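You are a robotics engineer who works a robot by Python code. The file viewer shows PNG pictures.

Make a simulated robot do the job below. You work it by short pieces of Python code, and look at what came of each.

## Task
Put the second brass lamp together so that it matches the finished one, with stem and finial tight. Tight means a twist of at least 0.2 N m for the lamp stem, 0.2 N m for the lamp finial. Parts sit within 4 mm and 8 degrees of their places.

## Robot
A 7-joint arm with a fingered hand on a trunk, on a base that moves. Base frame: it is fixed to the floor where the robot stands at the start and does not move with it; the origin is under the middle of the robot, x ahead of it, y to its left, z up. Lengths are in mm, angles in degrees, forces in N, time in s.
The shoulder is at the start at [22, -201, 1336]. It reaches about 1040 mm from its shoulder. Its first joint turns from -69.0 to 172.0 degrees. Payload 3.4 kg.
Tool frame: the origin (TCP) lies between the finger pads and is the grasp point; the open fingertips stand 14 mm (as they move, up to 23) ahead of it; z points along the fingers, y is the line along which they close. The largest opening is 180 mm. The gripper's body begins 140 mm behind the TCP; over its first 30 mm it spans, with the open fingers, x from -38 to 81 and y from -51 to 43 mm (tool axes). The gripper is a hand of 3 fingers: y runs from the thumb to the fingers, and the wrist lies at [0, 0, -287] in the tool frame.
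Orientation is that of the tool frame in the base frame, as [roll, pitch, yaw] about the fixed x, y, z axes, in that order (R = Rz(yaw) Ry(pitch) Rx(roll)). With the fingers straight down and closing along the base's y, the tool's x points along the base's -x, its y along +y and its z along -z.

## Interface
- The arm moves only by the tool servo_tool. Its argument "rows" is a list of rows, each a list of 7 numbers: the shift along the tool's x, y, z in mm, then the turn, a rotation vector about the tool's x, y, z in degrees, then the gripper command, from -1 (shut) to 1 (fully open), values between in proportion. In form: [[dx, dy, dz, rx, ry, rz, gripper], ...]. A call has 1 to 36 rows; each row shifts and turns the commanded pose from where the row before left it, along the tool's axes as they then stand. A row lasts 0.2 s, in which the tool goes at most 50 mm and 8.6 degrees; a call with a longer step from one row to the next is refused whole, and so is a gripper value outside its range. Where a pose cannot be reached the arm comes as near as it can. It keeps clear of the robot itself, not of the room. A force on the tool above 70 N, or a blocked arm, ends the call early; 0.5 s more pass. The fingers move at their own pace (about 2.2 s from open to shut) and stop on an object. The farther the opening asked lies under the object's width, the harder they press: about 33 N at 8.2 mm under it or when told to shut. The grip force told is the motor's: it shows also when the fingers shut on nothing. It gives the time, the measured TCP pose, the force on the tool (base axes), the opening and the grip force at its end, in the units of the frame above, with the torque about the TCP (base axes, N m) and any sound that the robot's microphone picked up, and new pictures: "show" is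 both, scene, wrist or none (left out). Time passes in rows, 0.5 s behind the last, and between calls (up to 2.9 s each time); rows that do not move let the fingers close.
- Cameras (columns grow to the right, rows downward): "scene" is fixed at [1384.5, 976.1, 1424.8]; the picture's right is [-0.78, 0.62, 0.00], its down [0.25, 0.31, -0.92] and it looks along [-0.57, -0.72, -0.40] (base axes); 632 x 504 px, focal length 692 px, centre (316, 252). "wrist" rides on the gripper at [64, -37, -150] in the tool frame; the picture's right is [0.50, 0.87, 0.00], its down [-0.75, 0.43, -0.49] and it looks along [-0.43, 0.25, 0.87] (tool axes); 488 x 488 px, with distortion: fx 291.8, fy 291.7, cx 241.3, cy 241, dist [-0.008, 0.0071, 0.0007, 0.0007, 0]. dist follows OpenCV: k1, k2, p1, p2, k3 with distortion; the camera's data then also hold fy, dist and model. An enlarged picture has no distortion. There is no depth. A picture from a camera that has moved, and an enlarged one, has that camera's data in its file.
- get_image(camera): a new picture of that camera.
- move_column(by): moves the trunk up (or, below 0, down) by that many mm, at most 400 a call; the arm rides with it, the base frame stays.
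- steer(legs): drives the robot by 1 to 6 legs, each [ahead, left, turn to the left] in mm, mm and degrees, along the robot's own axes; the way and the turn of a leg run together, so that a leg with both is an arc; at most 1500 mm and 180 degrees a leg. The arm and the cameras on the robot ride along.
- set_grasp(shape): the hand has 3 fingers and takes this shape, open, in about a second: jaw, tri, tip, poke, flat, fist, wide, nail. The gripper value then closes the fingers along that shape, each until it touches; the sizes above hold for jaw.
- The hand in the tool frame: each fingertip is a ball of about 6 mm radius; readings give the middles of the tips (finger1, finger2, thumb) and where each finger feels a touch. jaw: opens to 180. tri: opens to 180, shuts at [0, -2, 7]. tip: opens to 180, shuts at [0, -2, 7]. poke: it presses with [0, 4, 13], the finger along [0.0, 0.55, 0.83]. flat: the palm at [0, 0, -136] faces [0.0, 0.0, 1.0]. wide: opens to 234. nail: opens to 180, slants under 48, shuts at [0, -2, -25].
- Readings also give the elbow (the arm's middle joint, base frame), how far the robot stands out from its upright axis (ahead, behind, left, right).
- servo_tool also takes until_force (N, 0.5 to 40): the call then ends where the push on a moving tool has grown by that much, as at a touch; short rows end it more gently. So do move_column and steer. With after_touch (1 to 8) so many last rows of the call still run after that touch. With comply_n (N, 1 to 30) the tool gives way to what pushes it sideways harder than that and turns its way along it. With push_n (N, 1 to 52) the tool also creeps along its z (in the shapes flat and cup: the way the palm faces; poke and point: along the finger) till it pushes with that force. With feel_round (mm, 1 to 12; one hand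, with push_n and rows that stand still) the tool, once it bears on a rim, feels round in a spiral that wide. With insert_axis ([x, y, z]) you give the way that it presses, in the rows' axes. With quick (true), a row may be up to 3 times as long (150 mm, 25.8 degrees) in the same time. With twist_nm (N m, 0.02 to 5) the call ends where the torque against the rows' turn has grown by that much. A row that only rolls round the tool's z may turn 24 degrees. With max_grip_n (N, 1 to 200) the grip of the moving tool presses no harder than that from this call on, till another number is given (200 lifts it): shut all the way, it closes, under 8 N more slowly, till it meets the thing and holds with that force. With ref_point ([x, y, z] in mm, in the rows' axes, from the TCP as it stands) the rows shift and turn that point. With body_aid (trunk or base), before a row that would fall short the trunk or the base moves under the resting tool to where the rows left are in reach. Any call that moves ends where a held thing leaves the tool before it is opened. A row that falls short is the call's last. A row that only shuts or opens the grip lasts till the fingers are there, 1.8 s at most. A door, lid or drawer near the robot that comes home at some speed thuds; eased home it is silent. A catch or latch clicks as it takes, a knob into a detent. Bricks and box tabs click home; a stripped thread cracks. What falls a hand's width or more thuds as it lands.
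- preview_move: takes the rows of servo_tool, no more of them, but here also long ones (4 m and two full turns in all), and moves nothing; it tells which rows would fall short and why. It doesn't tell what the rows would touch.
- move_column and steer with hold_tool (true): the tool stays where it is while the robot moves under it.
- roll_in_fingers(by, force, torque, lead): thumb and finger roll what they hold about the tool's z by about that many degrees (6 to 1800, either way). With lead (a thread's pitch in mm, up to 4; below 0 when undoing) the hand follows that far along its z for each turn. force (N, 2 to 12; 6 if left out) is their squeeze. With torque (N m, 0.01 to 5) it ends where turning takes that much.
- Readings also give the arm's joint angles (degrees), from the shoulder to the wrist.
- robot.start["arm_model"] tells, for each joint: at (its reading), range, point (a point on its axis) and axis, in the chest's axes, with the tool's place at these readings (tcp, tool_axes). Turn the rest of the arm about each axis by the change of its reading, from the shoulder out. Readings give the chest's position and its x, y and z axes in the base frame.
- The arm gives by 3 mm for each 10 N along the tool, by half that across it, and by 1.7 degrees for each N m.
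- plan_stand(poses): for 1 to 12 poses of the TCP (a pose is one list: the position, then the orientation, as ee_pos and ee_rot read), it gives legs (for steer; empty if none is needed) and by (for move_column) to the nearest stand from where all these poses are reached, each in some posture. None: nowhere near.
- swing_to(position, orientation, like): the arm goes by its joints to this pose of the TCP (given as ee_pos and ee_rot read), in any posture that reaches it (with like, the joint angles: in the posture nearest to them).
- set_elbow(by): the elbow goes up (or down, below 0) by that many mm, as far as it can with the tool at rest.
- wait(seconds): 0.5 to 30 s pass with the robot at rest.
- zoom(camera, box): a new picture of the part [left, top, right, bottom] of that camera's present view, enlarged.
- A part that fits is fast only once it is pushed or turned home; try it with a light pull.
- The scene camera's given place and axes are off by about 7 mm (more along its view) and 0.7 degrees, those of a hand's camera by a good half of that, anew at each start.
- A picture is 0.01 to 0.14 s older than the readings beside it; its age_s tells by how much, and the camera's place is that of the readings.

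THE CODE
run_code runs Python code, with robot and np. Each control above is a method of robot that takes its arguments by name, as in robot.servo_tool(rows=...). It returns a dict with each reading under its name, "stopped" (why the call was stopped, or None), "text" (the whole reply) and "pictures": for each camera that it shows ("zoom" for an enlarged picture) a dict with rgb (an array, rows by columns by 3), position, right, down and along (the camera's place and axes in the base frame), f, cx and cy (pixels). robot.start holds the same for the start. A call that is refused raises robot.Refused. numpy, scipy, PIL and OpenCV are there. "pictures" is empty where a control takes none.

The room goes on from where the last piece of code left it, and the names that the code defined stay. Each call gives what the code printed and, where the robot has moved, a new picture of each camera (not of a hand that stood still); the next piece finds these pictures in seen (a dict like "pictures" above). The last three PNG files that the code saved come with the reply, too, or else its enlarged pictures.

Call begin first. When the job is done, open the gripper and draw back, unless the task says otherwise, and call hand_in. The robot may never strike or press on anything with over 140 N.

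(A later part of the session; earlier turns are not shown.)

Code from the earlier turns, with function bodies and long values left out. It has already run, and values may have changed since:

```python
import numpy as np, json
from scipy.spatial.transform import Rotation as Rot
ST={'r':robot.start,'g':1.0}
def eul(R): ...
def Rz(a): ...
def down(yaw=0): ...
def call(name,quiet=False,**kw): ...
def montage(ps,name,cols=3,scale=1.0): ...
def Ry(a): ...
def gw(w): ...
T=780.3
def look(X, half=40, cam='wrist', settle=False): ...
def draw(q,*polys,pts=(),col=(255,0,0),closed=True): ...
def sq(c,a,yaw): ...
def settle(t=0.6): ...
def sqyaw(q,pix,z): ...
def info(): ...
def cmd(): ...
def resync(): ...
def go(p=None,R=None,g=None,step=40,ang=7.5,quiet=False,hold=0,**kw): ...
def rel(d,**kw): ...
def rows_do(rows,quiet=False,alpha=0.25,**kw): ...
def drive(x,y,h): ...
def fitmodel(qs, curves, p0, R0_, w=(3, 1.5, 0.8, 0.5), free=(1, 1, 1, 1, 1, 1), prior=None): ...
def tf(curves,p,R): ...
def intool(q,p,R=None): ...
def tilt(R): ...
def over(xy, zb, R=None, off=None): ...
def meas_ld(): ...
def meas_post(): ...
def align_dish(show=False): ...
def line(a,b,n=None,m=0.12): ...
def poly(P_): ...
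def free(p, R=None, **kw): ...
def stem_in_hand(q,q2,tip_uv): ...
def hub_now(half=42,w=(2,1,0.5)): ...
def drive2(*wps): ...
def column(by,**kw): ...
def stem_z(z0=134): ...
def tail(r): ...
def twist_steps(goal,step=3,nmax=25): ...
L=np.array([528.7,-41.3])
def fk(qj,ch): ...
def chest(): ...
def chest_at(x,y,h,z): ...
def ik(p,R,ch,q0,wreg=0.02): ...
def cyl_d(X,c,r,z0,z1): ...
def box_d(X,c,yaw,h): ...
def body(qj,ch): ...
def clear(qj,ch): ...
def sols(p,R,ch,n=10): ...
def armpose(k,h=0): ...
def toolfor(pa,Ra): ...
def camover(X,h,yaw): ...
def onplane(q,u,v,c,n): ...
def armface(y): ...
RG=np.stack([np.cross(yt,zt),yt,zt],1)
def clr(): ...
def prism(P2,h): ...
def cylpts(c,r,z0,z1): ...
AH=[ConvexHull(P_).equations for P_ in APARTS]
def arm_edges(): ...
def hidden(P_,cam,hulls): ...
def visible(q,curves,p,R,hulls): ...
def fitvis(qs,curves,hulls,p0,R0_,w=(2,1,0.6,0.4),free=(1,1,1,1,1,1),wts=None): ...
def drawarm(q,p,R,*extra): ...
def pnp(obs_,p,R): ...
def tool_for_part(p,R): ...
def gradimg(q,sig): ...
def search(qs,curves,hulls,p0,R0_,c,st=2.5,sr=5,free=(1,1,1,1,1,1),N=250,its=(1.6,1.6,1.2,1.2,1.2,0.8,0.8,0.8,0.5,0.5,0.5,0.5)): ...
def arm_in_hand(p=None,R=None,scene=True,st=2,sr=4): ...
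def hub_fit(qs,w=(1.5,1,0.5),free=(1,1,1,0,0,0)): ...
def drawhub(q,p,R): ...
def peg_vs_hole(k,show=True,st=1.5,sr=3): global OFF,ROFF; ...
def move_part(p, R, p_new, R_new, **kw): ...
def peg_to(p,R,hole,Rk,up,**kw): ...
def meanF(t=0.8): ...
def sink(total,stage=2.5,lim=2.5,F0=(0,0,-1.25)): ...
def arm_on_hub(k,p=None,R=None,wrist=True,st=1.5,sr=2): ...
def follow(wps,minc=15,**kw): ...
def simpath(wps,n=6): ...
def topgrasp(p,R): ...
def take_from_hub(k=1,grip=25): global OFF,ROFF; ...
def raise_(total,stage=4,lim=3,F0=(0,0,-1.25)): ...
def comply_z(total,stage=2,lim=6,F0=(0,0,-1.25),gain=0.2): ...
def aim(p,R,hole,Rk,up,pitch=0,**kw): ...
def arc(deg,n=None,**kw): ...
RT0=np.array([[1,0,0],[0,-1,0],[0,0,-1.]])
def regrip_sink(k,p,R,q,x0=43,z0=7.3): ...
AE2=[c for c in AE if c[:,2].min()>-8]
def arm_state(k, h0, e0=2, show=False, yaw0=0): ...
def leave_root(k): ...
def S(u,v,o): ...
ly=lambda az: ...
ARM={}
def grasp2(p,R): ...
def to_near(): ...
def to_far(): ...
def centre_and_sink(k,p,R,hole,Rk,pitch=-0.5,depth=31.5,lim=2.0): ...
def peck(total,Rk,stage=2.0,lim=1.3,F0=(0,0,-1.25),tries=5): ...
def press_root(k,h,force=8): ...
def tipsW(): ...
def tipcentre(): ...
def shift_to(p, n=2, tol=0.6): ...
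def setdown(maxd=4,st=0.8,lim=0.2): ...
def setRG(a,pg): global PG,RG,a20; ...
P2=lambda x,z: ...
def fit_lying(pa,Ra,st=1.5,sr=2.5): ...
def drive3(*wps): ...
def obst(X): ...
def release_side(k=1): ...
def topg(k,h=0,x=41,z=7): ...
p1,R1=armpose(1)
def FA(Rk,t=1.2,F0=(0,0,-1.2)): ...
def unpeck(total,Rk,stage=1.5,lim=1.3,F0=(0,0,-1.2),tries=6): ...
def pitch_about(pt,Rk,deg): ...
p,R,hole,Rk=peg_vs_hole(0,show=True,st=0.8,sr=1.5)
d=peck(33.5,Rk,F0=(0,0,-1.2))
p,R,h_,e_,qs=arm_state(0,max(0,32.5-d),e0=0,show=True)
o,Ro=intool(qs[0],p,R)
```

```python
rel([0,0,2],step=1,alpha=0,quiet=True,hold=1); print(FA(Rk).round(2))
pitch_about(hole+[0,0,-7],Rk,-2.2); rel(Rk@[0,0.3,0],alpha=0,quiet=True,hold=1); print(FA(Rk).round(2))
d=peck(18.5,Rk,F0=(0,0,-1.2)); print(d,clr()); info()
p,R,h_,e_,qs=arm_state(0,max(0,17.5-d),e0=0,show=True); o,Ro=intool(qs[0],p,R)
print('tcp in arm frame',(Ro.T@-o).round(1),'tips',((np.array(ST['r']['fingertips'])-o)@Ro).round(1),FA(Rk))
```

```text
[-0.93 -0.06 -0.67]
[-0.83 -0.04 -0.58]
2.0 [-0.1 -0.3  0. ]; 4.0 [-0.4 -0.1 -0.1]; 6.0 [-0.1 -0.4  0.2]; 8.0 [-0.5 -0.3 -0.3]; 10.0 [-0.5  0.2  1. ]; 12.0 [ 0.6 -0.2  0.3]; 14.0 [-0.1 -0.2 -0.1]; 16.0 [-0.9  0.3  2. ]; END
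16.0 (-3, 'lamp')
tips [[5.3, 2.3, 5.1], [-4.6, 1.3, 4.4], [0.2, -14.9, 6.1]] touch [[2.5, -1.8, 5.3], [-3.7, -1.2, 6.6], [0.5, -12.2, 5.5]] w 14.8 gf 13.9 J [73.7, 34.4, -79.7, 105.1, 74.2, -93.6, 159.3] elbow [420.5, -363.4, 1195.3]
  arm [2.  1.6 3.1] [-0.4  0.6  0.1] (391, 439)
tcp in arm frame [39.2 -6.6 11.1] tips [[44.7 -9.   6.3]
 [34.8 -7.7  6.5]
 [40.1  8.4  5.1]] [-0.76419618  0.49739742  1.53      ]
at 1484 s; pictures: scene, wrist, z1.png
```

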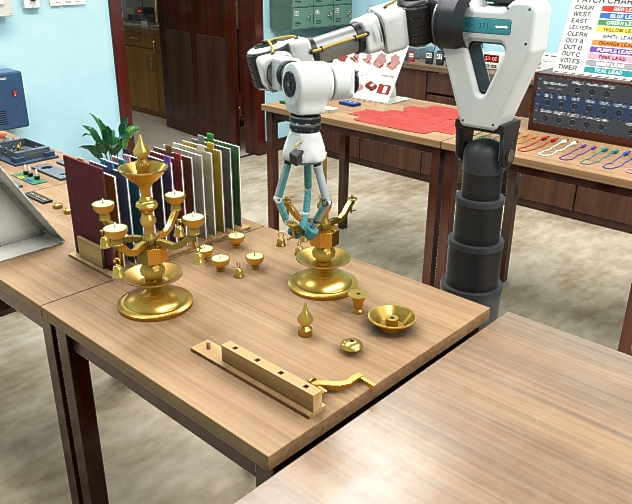

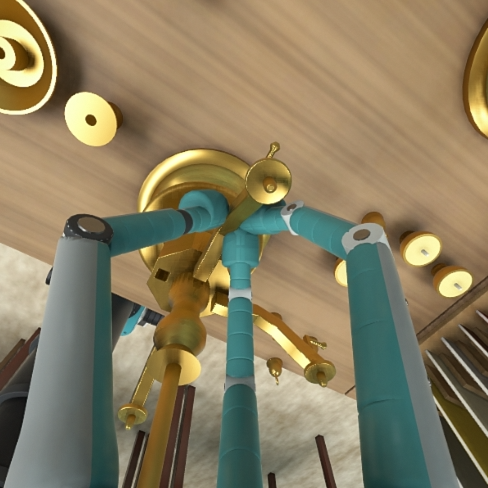

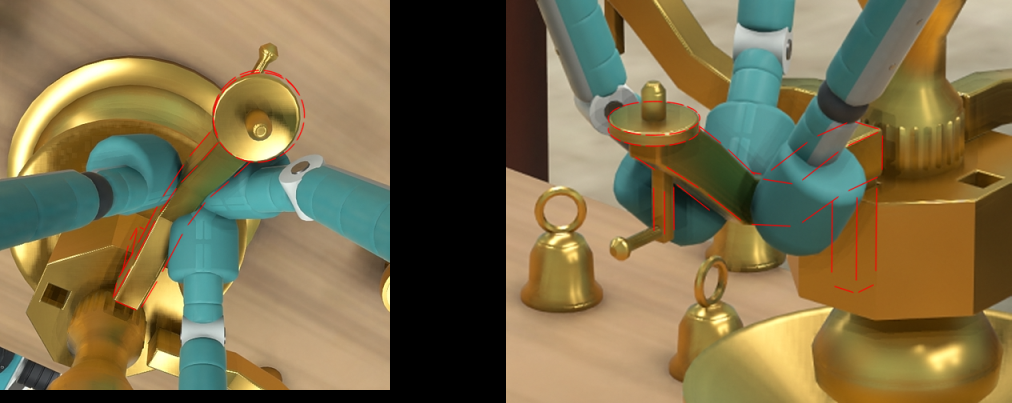

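```python
r=rel([0,0,-1.2],step=0.6,alpha=0,quiet=True,hold=3); print(FA(Rk).round(1))
r=rel([0,0,1.2],step=0.6,alpha=0,quiet=True,hold=2)
for w,dy in ((14,0),(19,1.0),(26,1.0)):
    r=go(cmd()[0]+Rk@[0,dy,0],g=gw(w),hold=3,alpha=0,quiet=True); print(w,r['mean force'],r.get('touch'))
r=go(cmd()[0]+Rk@[0,0,50],Rk@RT0,step=3,until_force=3.2,alpha=0)
r=go(cmd()[0]+Rk@[20,0,30],step=6,until_force=4); settle()
p,R,h_,e_,qs=arm_state(0,0.5,e0=1,show=False)
a=look(armpose(0)[0]+Rk@[5,0,5],22,'scene'); montage([drawarm(qs[0],p,R),drawarm(qs[1],p,R),a],'z1.png')
```

```text
[-0.1 -0.2  0.6]
14 [-0.09, -0.01, 0.0] [[3.2, -0.3, 5.6], [-2.9, 0.7, 6.1], [0.6, -10.5, 6.5]]
19 [-0.24, -0.21, -1.2] [[5.3, -1.4, 5.3], [-6.6, -1.0, 5.4], [0.2, -12.0, 6.3]]
26 [0.47, -0.11, 0.17] [None, None, [0.0, -11.0, 6.4]]
t 1495.7 pos [591.0, -32.9, 975.1] rot [-179.9, -0.2, 11.7] F [-0.3, 0.3, -0.4] T [0.03, -0.01, 0.01] w 24.9 gf 0.0   
t 1497.6 pos [611.7, -27.7, 1003.8] rot [-179.9, -0.1, 11.7] F [-0.1, -0.2, 0.5] T [-0.03, -0.01, -0.03] w 24.9 gf 0.1   
  arm [2.2 1.6 1.2] [-0.3  0.7  1.5] (577, 671)
at 1498 s; pictures: scene, wrist, z1.png
```

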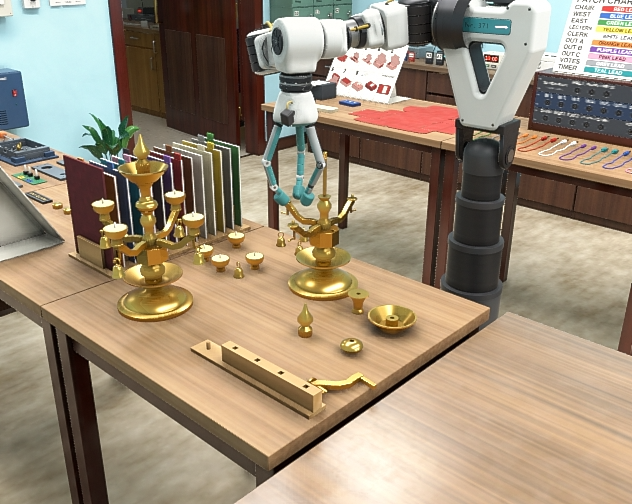

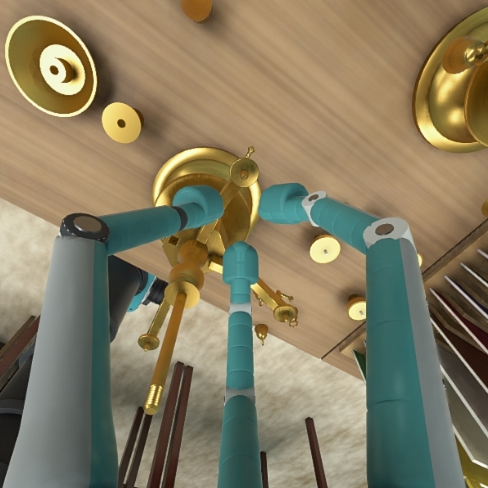

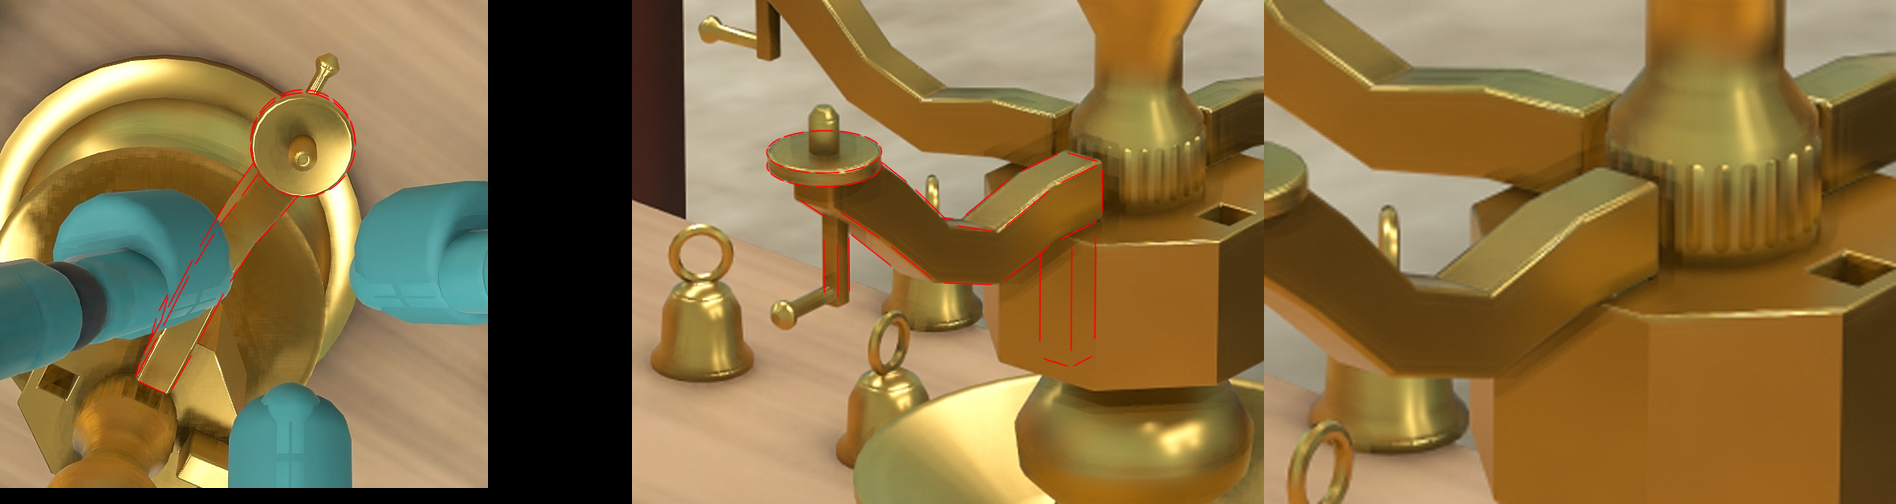

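```python
p0,Rk=armpose(0)
qs1=look(p0+Rk@[30,0,10],50,'scene'); qs2=look([*L,T+125],42,'scene')
ph,Rh,n=hub_fit([qs2]); print('hub by scene',(ph-[*L,T+99]).round(2),eul(Rh).round(1),n)
# arm constrained to the hole: only height, pitch and yaw are free
for k in (0,2,3):
    hp=ph+Rh@Rz(90*k)@[22.3,0,32]; Rk=Rh@Rz(90*k); q=look(hp+Rk@[35,0,15],48,'scene')
    p,R,n=fitvis([q],AE2,AH,hp+[0,0,0.3],Rk@Ry(0.7),w=(1.5,1,0.6,0.4),free=(0,0,1,0,1,1)); print(k,(p-hp).round(2),np.degrees(Rot.from_matrix(Rk.T@R).as_rotvec()).round(1),n)
```

```text
hub by scene [1.02 1.63 1.1 ] [ 0.   0.  11.8] (337, 378)
0 [ 0.    0.   -0.06] [0.  0.9 1.3] (402, 402)
2 [0.   0.   0.61] [0.  1.  1.6] (397, 397)
3 [0.   0.   0.16] [0.  0.2 3.4] (341, 341)
at 1498 s; pictures: 1612_zoom.png, 1613_zoom.png, 1614_zoom.png
```

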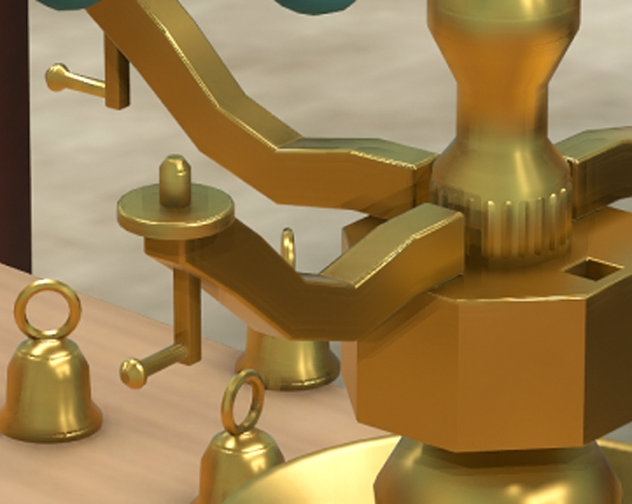

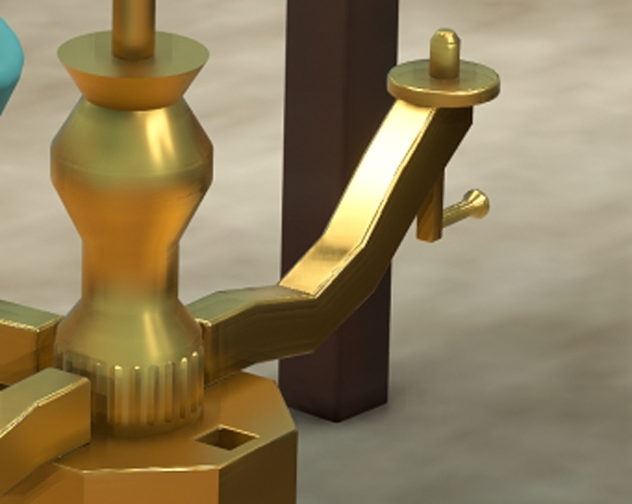

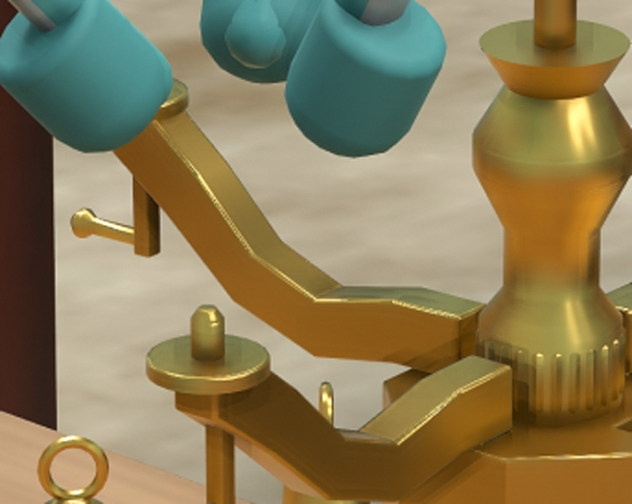

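```python
ARMS_IN=[0,2,3]
r=go([640,0,1060],step=12,quiet=True)
ok=follow([([660,80,1060],down(-110)),([650,160,1060],down(-30))])
if ok:
    ok=drive3((0,-70,10),(0,-70,60),(140,-20,60))
info()
```

```text
sim end [ 91.   2. -80.  63.  86. -99.  11.] ik err 0.1 worst (140, 'lamp')
t 1506.4 pos [649.3, 158.9, 1058.5] rot [-179.7, 0.1, 150.0] F [0.3, 0.2, -0.3] T [0.01, 0.03, -0.01] w 24.9 gf 0.0   
[90.9, 1.0, -79.4, 62.1, 84.6, -99.5, 11.4] (175, 'lamp')
[-1.3, -70.5, 10.8] [649.2, 167.5, 1059.9] [179.9, 0.1, 150.1] [91.7, -5.5, -79.6, 52.0, 83.8, -98.4, 7.9] [422.6, -123.1, 1297.0] None (182, 'lamp')
[1.6, -67.6, 60.2] [649.9, 164.0, 1059.8] [179.8, 0.3, 150.3] [81.8, 70.4, -69.6, 105.3, 89.4, -102.1, 34.0] [567.0, -188.4, 1273.4] None (172, 'lamp')
[138.3, -21.0, 60.3] [650.8, 166.9, 1059.8] [179.7, 0.2, 150.5] [79.8, 77.9, -66.7, 132.9, 96.1, -100.9, 54.8] [700.7, -190.7, 1278.7] None (122, 'fin')
tips [[17.4, 8.8, 7.7], [-16.9, 9.0, 6.6], [-0.3, -18.9, 7.1]] touch None w 24.9 gf 0.1 J [79.8, 77.9, -66.7, 132.8, 96.1, -100.8, 54.7] elbow [700.7, -190.7, 1278.7]
at 1523 s; pictures: scene, wrist
```

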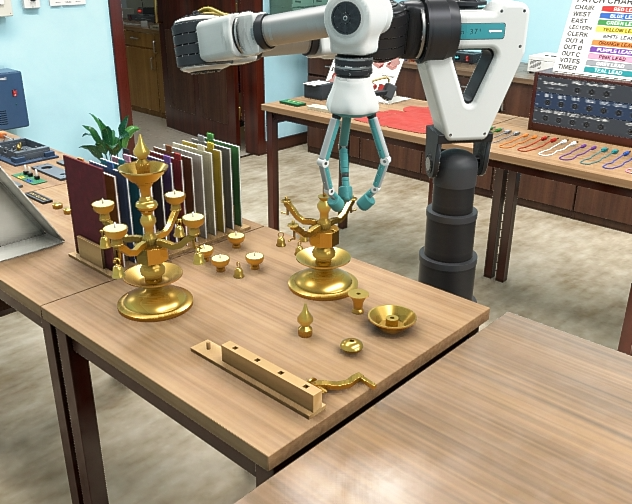

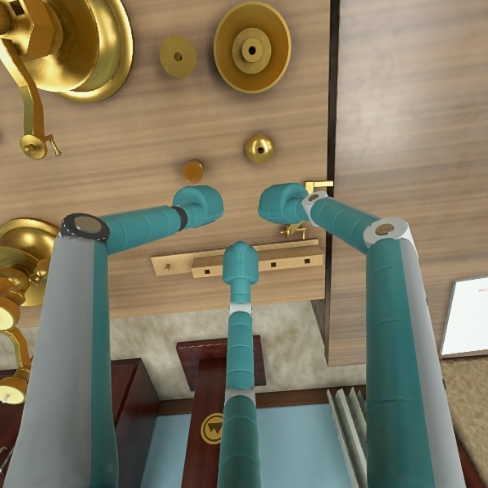

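```python
pa,Ra=ARM[3]; pg,Rg=toolfor(pa,Ra); psi=np.degrees(np.arctan2(Rg[1,1],Rg[0,1]))-90; print(psi)
go(g=gw(50),quiet=True,max_grip_n=200)
ok=follow([([740,260,980],down(psi)),([pg[0],pg[1],T+85],down(psi))])
if ok:
    p,R,qs=fit_lying(pa,Ra); ARM[3]=(p,R); pa,Ra=p,R
    pg,Rg=toolfor(pa,Ra)
    r=free(pg-Rg[:,2]*22,Rg,g=gw(26),step=6,until_force=4)
    p,R,qs=fit_lying(pa,Ra,st=1,sr=1.5); o,Ro=intool(qs[0],p,R)
    tc=Ro.T@-o; print('tcp in arm frame',tc.round(2),'rot',np.degrees(Rot.from_matrix(RG@Ro).as_rotvec()).round(1)); info()
    print('tips in arm frame',((np.array(ST['r']['fingertips'])-o)@Ro).round(1)); print(R.round(3))
    montage([drawarm(x,p,R) for x in qs],'z1.png',cols=2)
```

```text
-24.48637638507482
sim end [ 66.  61. -77.  97.  77. -83.  31.] ik err 0.0 worst (92, 'fin')
t 1528.7 pos [757.6, 276.6, 866.1] rot [179.8, -0.1, 155.3] F [-1.3, 0.5, -0.4] T [0.01, -0.02, 0.0] w 49.1 gf 0.0   
[66.0, 60.6, -76.3, 98.8, 76.5, -83.6, 32.4] (89, 'fin')
arm [712.4 278.3 785.5] d [ 0.2  0.3 -0.1] [-0.5 -0.1 -0.2] (902, 966)
t 1531.7 pos [757.4, 277.2, 818.3] rot [-178.3, 3.9, 155.8] F [-0.5, -0.2, -0.3] T [0.01, -0.02, -0.03] w 25.6 gf 0.1   
arm [712.5 278.4 786. ] d [ 0.1  0.4 -0.1] [-0.1  0.   0. ] (697, 732)
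tcp in arm frame [46.72 30.03  5.25] rot [-0.  -0.2 -0.1]
tips [[17.5, 10.3, 6.3], [-16.2, 9.1, 6.7], [-0.1, -18.7, 7.4]] touch None w 25.6 gf 0.1 J [64.0, 56.6, -80.5, 95.1, 71.4, -81.8, 33.8] elbow [695.7, -65.8, 1184.6]
tips in arm frame [[ 36.   23.7 -12. ]
 [ 65.3  23.4   4.7]
 [ 38.1  22.6  21.8]]
[[ 0.997 -0.048  0.059]
 [ 0.062  0.054 -0.997]
 [ 0.045  0.997  0.057]]
at 1532 s; pictures: scene, wrist, z1.png
```

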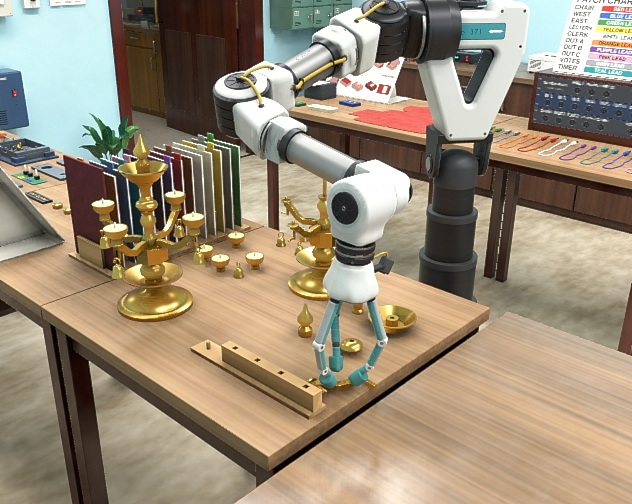

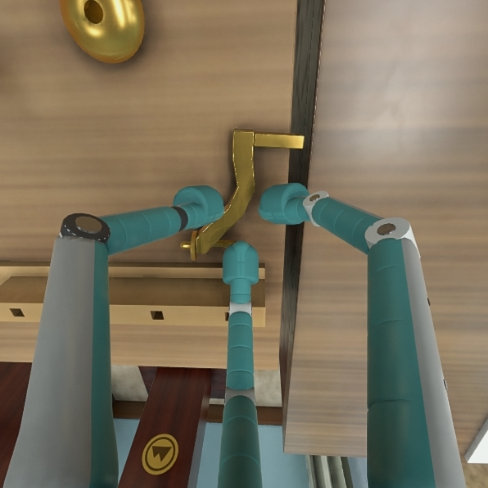

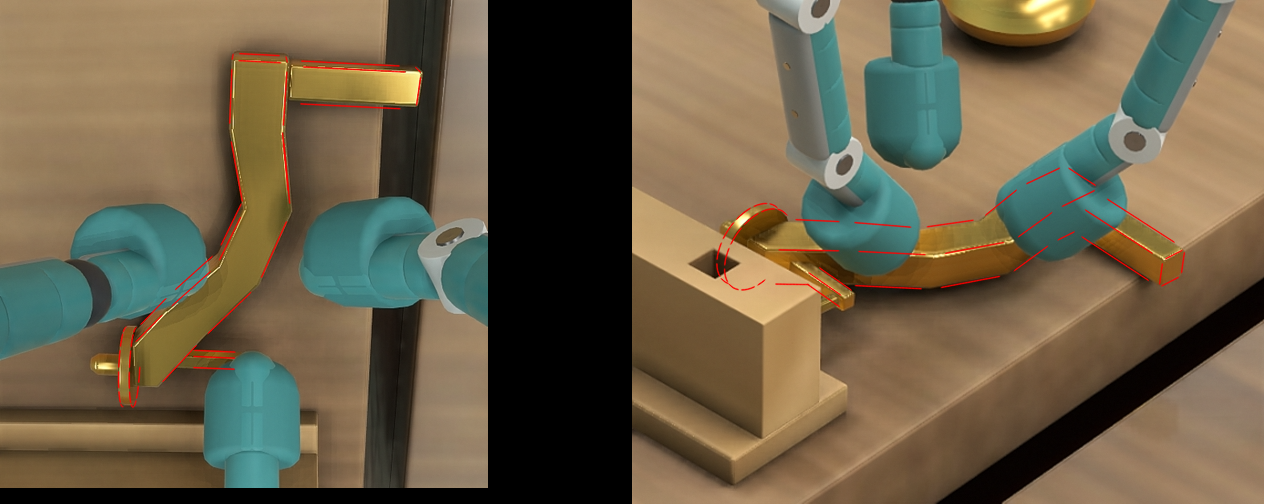

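```python
r=rel(R@[45.8-tc[0],0,4.9-tc[2]],alpha=0,quiet=True,hold=1)
r=rel(R@[0,11-tc[1],0],step=1.5,until_force=3,alpha=0,hold=2)
p2,R2,qs=fit_lying(p,R,st=0.7,sr=1); o,Ro=intool(qs[0],p2,R2); tc=Ro.T@-o; print(tc.round(1))
print('tips in arm frame',((np.array(ST['r']['fingertips'])-o)@Ro).round(1))
if not r['stopped']:
    go(g=gw(22),hold=2,alpha=0,quiet=True)
    r=rel(R@[0,6.8-tc[1],0],step=1.0,until_force=3,alpha=0,hold=2); print(meanF(),tipsW()[:,2]-T)
    for w in (17,13):
        r=go(g=gw(w),hold=2,alpha=0,quiet=True,max_grip_n=14); print(w,r['width'],r['grasp_force'],r['fingertips'],r.get('touch'),r['mean force'])
    p2,R2,qs=fit_lying(p,R,st=1,sr=2); o,Ro=intool(qs[0],p2,R2)
    print('tips in arm frame',((np.array(ST['r']['fingertips'])-o)@Ro).round(1))
montage([drawarm(x,p2,R2) for x in qs],'z1.png',cols=2)
```

```text
t 1535.4 pos [758.3, 276.0, 798.2] rot [-178.3, 3.9, 155.8] F [-0.4, 1.1, -0.3] T [0.0, 0.0, -0.01] w 25.6 gf 0.0   
arm [712.3 277.8 785.1] d [-0.2 -0.9  0.5] [0.6 0.2 0.5] (721, 742)
[45.9 10.6  5.8]
tips in arm frame [[ 35.2   4.2 -11.4]
 [ 64.5   3.8   5.4]
 [ 37.2   3.5  22.4]]
t 1537.7 pos [758.1, 276.9, 795.6] rot [-178.4, 3.7, 155.8] F [-0.6, 0.0, 3.0] T [0.02, 0.04, -0.02] w 22.2 gf 0.0   
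[-1.02  0.2   2.87] [6.1882641  8.12511389 8.06201374]
17 16.5 1.6 [[9.3, 4.4, 5.2], [-9.0, 5.3, 5.2], [-0.6, -15.2, 7.7]] [[8.3, 0.4, 5.7], [-7.7, 0.0, 6.0], [1.1, -10.5, 6.7]] [0.01, 0.3, 0.41]
13 16.4 12.2 [[5.2, 4.7, 4.1], [-5.6, 4.9, 4.8], [-0.3, -14.3, 5.5]] [[3.7, 1.3, 5.2], [-4.4, 1.1, 4.5], [0.1, -11.5, 6.1]] [0.28, -0.05, -0.14]
arm [710.7 278.1 785.9] d [-1.8  0.   0.2] [1.2 0.3 0.2] (609, 629)
tips in arm frame [[45.4  1.7 -2.2]
 [55.1  1.1  2.7]
 [41.4  0.7 17.2]]
at 1541 s; pictures: scene, wrist, z1.png
```

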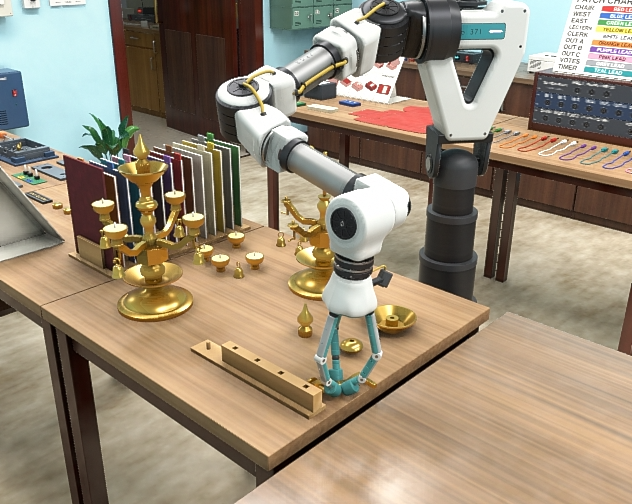

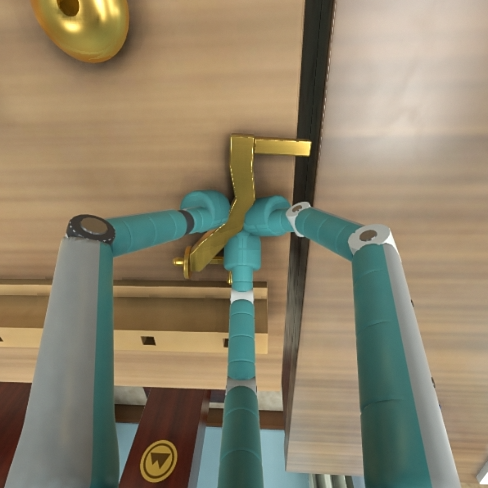

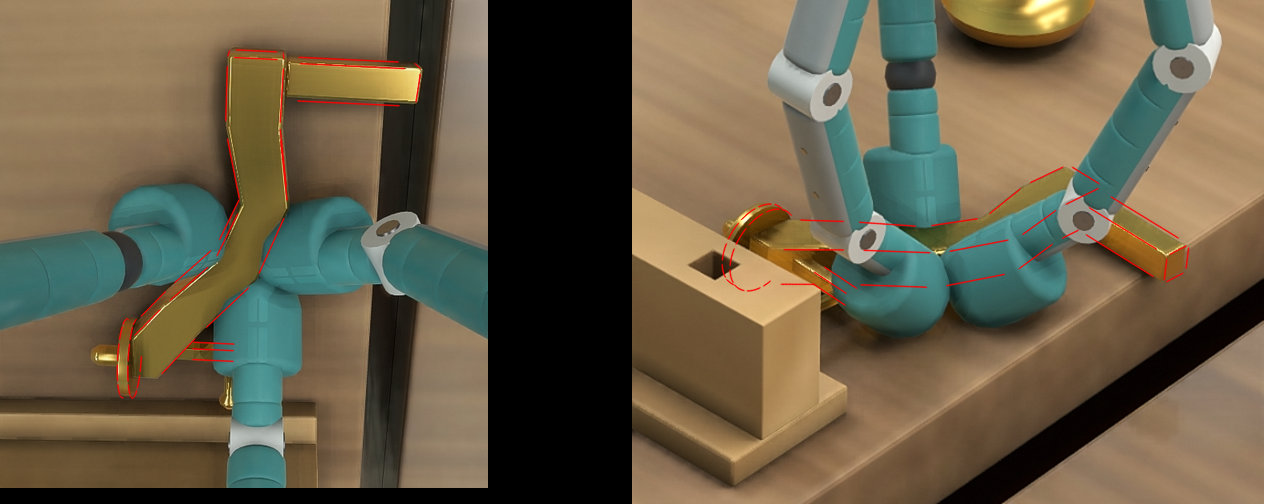

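```python
r=go(g=gw(9),hold=3,alpha=0,max_grip_n=14,quiet=True)
r=rel([-1,0,12],step=1.5,alpha=0,hold=3); print(r.get('mean force'))
OFF,ROFF=o,Ro
p,R,o,Ro,qs=arm_in_hand(st=1.5,sr=3); OFF,ROFF=o,Ro; info()
print('tips in arm frame',((np.array(ST['r']['fingertips'])-o)@Ro).round(1))
if not r['stopped'] and r['grasp_force']>10:
    r=rel([-10,0,110],step=8,alpha=0,quiet=True)
    ok=follow([([720,230,1000],down(20)),([660,170,1060],down(102))])
    if ok: ok=drive3((0,-70,60),(0,-70,10),(5,-45,10))
    p,R,o,Ro,qs=arm_in_hand(st=1,sr=2); OFF,ROFF=o,Ro; info()
montage([drawarm(x,p,R) for x in (qs[0],qs[2])],'z1.png',cols=2)
```

```text
t 1544.8 pos [757.5, 276.0, 806.8] rot [-178.4, 3.8, 155.7] F [1.2, 0.2, -0.9] T [0.05, 0.01, 0.01] w 15.9 gf 14.2   
[-0.17, -0.22, -1.22]
in hand [49.2  5.7  3.5] rot vs nominal [2.7 0.7 2.6] world [89.5 -5.2  4.6] (931, 982)
tips [[5.8, 1.8, 4.5], [-6.7, 3.3, 4.8], [0.4, -14.8, 5.0]] touch [[4.9, 0.3, 4.6], [-5.1, -0.2, 4.3], [-0.5, -12.7, 6.2]] w 15.9 gf 14.2 J [62.8, 56.3, -80.3, 94.5, 70.6, -80.9, 33.8] elbow [694.9, -63.3, 1181.1]
tips in arm frame [[44.8  1.2 -0.6]
 [56.4  0.6  4.1]
 [41.5  1.6 16.5]]
sim end [  79.   79.  -67.  130.   95. -100.  -80.] ik err 0.0 worst (98, 'fin')
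t 1554.5 pos [660.6, 169.1, 1060.7] rot [179.8, 0.0, -78.0] F [0.2, -0.2, -1.5] T [0.04, 0.0, -0.06] w 15.9 gf 13.7   
[81.5, 77.9, -67.9, 130.6, 96.8, -101.1, -78.7] (119, 'fin')
[-1.7, -74.0, 60.4] [659.1, 169.0, 1060.3] [-179.8, 0.0, -78.0] [81.4, 69.4, -68.7, 102.9, 88.8, -102.7, -99.0] [571.0, -184.1, 1274.7] None (168, 'lamp')
[-1.7, -71.7, 10.4] [658.3, 172.3, 1060.1] [-179.9, 0.2, -77.7] [91.5, -10.6, -77.3, 43.1, 80.9, -98.6, -128.9] [409.1, -95.5, 1299.3] None (181, 'lamp')
[6.7, -48.0, 10.6] [658.1, 171.8, 1059.6] [-179.9, 0.1, -77.7] [89.7, -3.3, -76.2, 56.0, 80.8, -100.5, -123.8] [432.3, -119.2, 1288.9] None (168, 'lamp')
in hand [49.6  6.4  3.7] rot vs nominal [3.2 0.8 3.1] world [ 93.   -3.2 131.1] (920, 978)
tips [[5.8, 1.8, 4.5], [-4.9, 2.7, 4.6], [0.4, -14.8, 5.0]] touch [[4.6, 0.1, 4.3], [-3.8, 0.3, 5.8], [-0.2, -12.3, 6.0]] w 15.9 gf 14.8 J [89.7, -3.3, -76.2, 56.0, 80.8, -100.5, -123.8] elbow [432.3, -119.2, 1288.9]
at 1571 s; pictures: scene, wrist, z1.png
```

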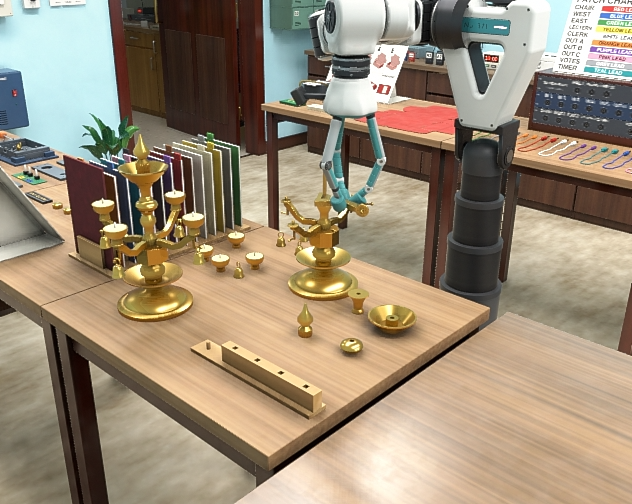

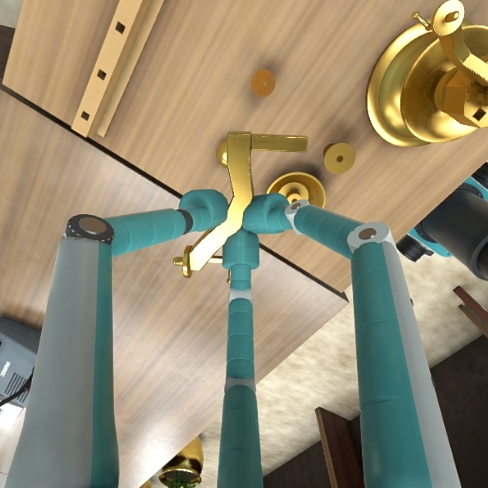

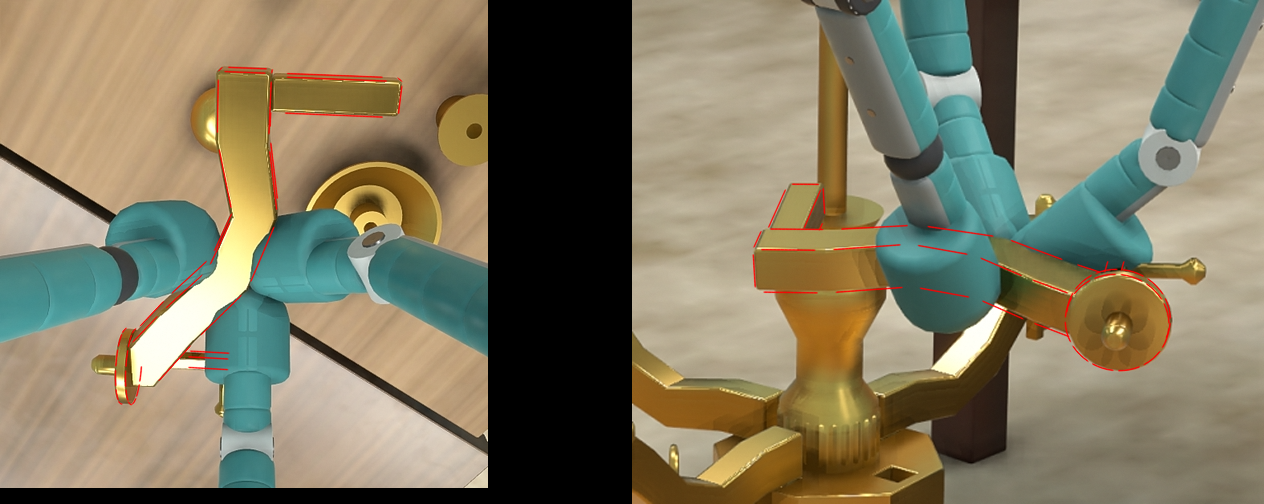

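```python
pH,RH=tool_for_part(*armpose(1,42)); print(pH.round(1),eul(RH).round(1))
wps=[([580,140,1010],down(102)),([520,130,1000],RH)]
w=simpath(wps)
if w[0]>15:
    free(wps[0][0],wps[0][1],step=15,ang=4)
    r=go(wps[1][0],RH,step=15,ang=4); settle(); print(clr())
    r=call('set_elbow',by=-80); settle(); resync(); info(); print(clr())
    p,R,o,Ro,qs=arm_in_hand(st=1,sr=2); OFF,ROFF=o,Ro
    p1,R1=armpose(1,42); pH,RH=tool_for_part(p1,R1); rad=R1[:,0]
    w=simpath([(pH+45*rad,RH),(pH,RH),(pH-[0,0,42],RH)])
    if w[0]>15:
        r=free(pH+45*rad,RH,step=10,until_force=5); print(clr())
        r=free(pH+10*rad,RH,step=5,until_force=4); print(clr())
        p,R,hole,Rk=peg_vs_hole(1)
```

```text
[507.7  27.8 957. ] [-86.3  28.8 -79.5]
sim end [  57.   12. -118.  105.  -40. -110.  -41.] ik err 0.1 worst (63, 'lamp')
t 1573.7 pos [579.7, 140.0, 1008.3] rot [180.0, -0.2, -77.7] F [0.0, 0.2, -1.4] T [0.01, 0.02, -0.01] w 15.9 gf 14.1   
t 1579.9 pos [518.2, 130.9, 999.5] rot [-86.0, 28.8, -79.5] F [-0.7, -1.0, -0.8] T [-0.01, 0.0, 0.01] w 15.7 gf 14.0   
(72, 'arm2')
t 1581.9 pos [518.2, 130.8, 999.1] rot [-86.1, 28.8, -79.6] F [0.3, -0.2, -1.4] T [0.03, 0.0, -0.02] w 15.7 gf 14.5   
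tips [[5.8, 1.8, 4.5], [-4.9, 2.7, 4.6], [-0.2, -13.8, 5.7]] touch [[4.2, 0.3, 5.4], [-4.7, 0.5, 5.7], [-0.3, -12.1, 6.0]] w 15.7 gf 14.0 J [34.1, 14.2, -92.2, 100.5, -60.8, -91.8, -57.2] elbow [285.2, -265.8, 971.5]
(83, 'arm2')
in hand [50.2  6.   4.1] rot vs nominal [2.2 0.1 2.8] world [ -1.4  -0.6 101.4] (819, 862)
sim end [ 29.  30. -96. 102. -66. -89. -43.] ik err 0.0 worst (29, 'arm2')
t 1586.5 pos [499.6, 73.2, 957.6] rot [-87.7, 28.1, -79.9] F [0.7, 0.0, -1.6] T [0.01, -0.01, 0.02] w 16.0 gf 14.4   
(52, 'arm2')
t 1589.3 pos [505.6, 35.9, 956.7] rot [-87.7, 28.1, -79.8] F [0.0, 0.1, -1.0] T [-0.01, 0.0, 0.05] w 15.6 gf 14.0   
(38, 'arm2')
in hand [50.7  6.3  3.7] rot vs nominal [ 1.4 -1.4  2.3] world [ -0.7  -1.4 101.5] (751, 808)
hub [-0.43  0.42  0.29] (352, 364) tip-hole (radial,tang,up) [ 8.86 -0.87 10.86] rot err [-0.7 -1.4 -0.4]
at 1589 s; pictures: scene, wrist, z1.png
```

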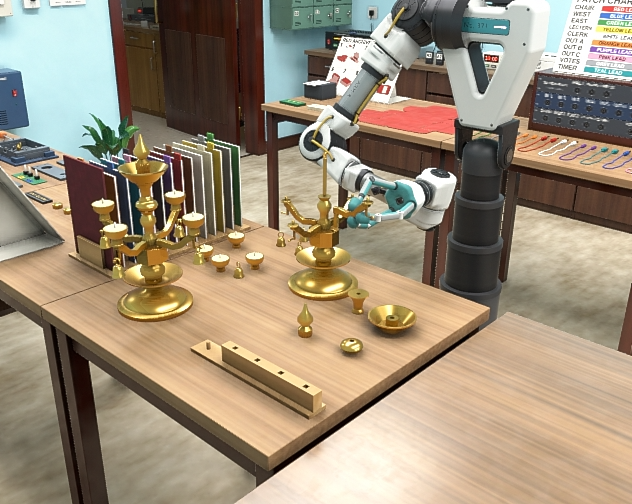

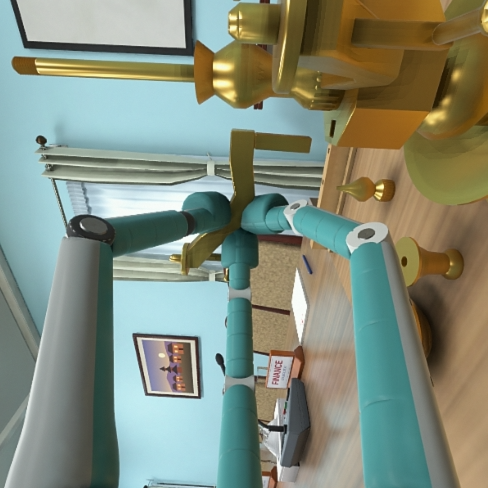

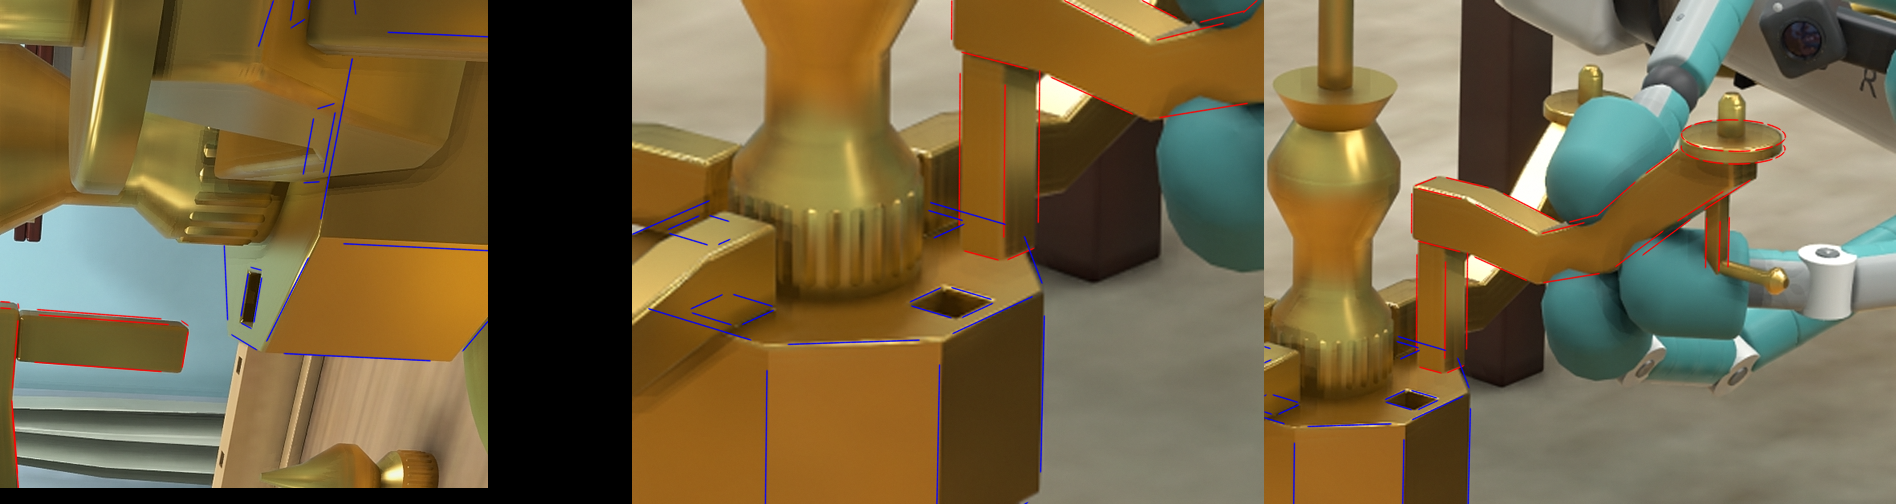

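```python
aim(p,R,hole+0.5*Rk[:,0],Rk,6,pitch=-0.7,until_force=4); settle(); p,R,hole,Rk=peg_vs_hole(1,show=False,st=0.8,sr=1.5)
aim(p,R,hole+0.5*Rk[:,0],Rk,3,pitch=-0.7); settle(); p,R,hole,Rk=peg_vs_hole(1,show=False,st=0.8,sr=1.5)
e=Rk.T@(hole+0.45*Rk[:,0]-(p+R@[0,0,-30])); print(e)
if np.linalg.norm(e[:2])<0.9:
    rel(Rk@[0.8*e[0],0.8*e[1],0],quiet=True,alpha=0,hold=1)
    d=peck(31-e[2],Rk,F0=(0,0,-1.2)); print(d,clr()); info()
    p,R,hole,Rk=peg_vs_hole(1,show=True,st=0.8,sr=1.5); print(meanF())
```

```text
in hand [51.3  4.5  3.7] rot vs nominal [ 0.4 -1.3  1.7] world [ -0.9  -0.4 100.9] (747, 805)
hub [-1.38 -0.81 -0.23] (384, 414) tip-hole (radial,tang,up) [0.16 0.55 5.77] rot err [-0.9 -0.4 -1. ]
in hand [50.7  5.5  3.7] rot vs nominal [ 1.5 -1.4  2.3] world [  1.1  -0.9 102.6] (763, 820)
hub [-0.15  0.12  0.42] (362, 389) tip-hole (radial,tang,up) [0.39 0.94 3.14] rot err [ 1.1 -0.9  0.7]
[ 0.06040639 -0.93866295 -3.14104066]
at 1594 s; pictures: scene, wrist, 1697_zoom.png, 1698_zoom.png, 1699_zoom.png
```

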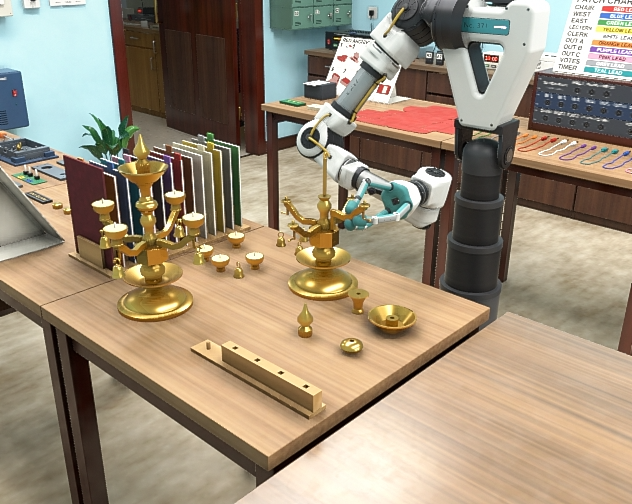

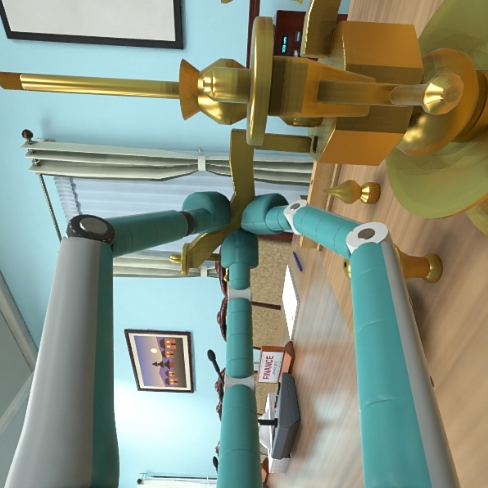

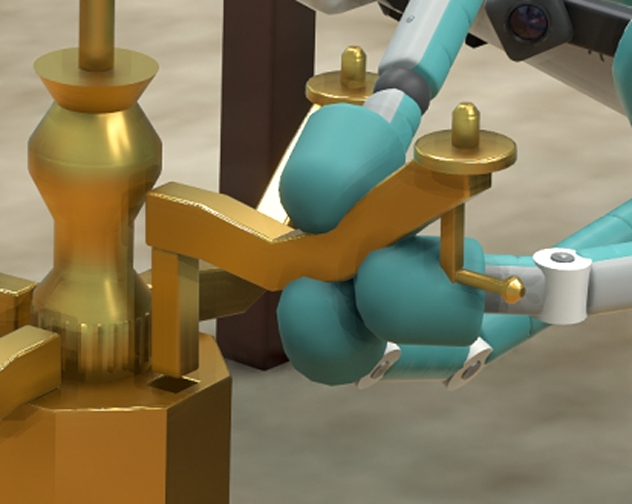

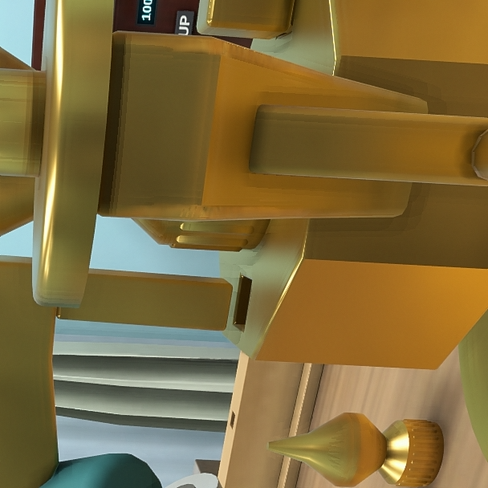

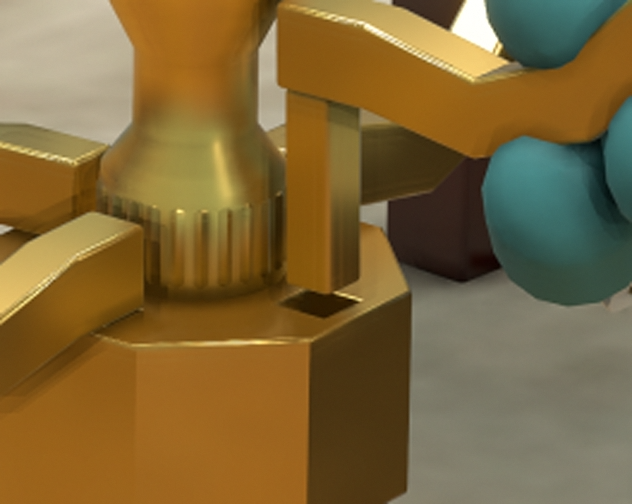

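```python
rel(Rk@[0,-0.75,0],quiet=True,alpha=0,hold=2); settle(); p,R,hole,Rk=peg_vs_hole(1,show=False,st=0.8,sr=1.5)
e=Rk.T@(hole+0.45*Rk[:,0]-(p+R@[0,0,-30])); print(e)
if np.linalg.norm(e[:2])<0.9:
    rel(Rk@[0.6*e[0],0.6*e[1],0],quiet=True,alpha=0,hold=1)
    d=peck(31-e[2],Rk,F0=(0,0,-1.2)); print(d,clr()); info()
    p,R,hole,Rk=peg_vs_hole(1,show=True,st=0.8,sr=1.5); print(meanF())
```

```text
in hand [51.3  5.   3.6] rot vs nominal [ 0.5 -1.3  2. ] world [  0.   -0.8 102.2] (779, 860)
hub [-1.31 -0.59 -0.27] (358, 417) tip-hole (radial,tang,up) [ 0.49 -0.88  3.4 ] rot err [ 0.  -0.8  0.4]
[-0.04264334  0.88073014 -3.39973575]
2.0 [ 0.2 -0.2  0. ]; 4.0 [ 0.1 -0.  -0.1]; 6.0 [-0.1  0.   0.1]; 8.0 [-0.1  0.   0.1]; 10.0 [ 0.  -0.1 -0.1]; 12.0 [ 0.   0.  -0.1]; 14.0 [-0.3 -0.1  0.3]; 16.0 [ 0.4  0.1 -0.1]; 18.0 [-0.1 -0.1  0.1]; 20.0 [ 0.5  0.5 -0. ]; 22.0 [-0.1  0.2 -0.4]; 24.0 [0.7 0.2 0.1]; 26.0 [1.  0.  0.2]; 28.0 [1.1 0.7 1. ]; shift [0.45 0.35]; 27.5 [0.1 0.1 0.1]; 29.5 [0.6 0.1 0.1]; 31.5 [1.2 0.2 0.5]; END
31.5 (29, 'arm2')
tips [[4.1, 2.8, 5.0], [-4.7, 2.7, 4.8], [0.1, -12.9, 5.7]] touch [[5.2, -0.4, 5.3], [-3.9, -2.4, 5.1], [0.0, -12.1, 4.1]] w 15.7 gf 13.9 J [29.5, 29.7, -95.8, 103.8, -64.5, -87.8, -46.1] elbow [257.7, -371.8, 978.9]
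in hand [54.3  1.6  4.4] rot vs nominal [5.  0.8 7.2] world [  4.7   1.  107.4] (679, 725)
hub [-1.32 -0.6   0.36] (407, 434) tip-hole (radial,tang,up) [ -3.36   0.29 -27.82] rot err [4.6 1.2 5.5]
[-0.63  1.11 -0.82]
at 1620 s; pictures: scene, wrist, z1.png
```

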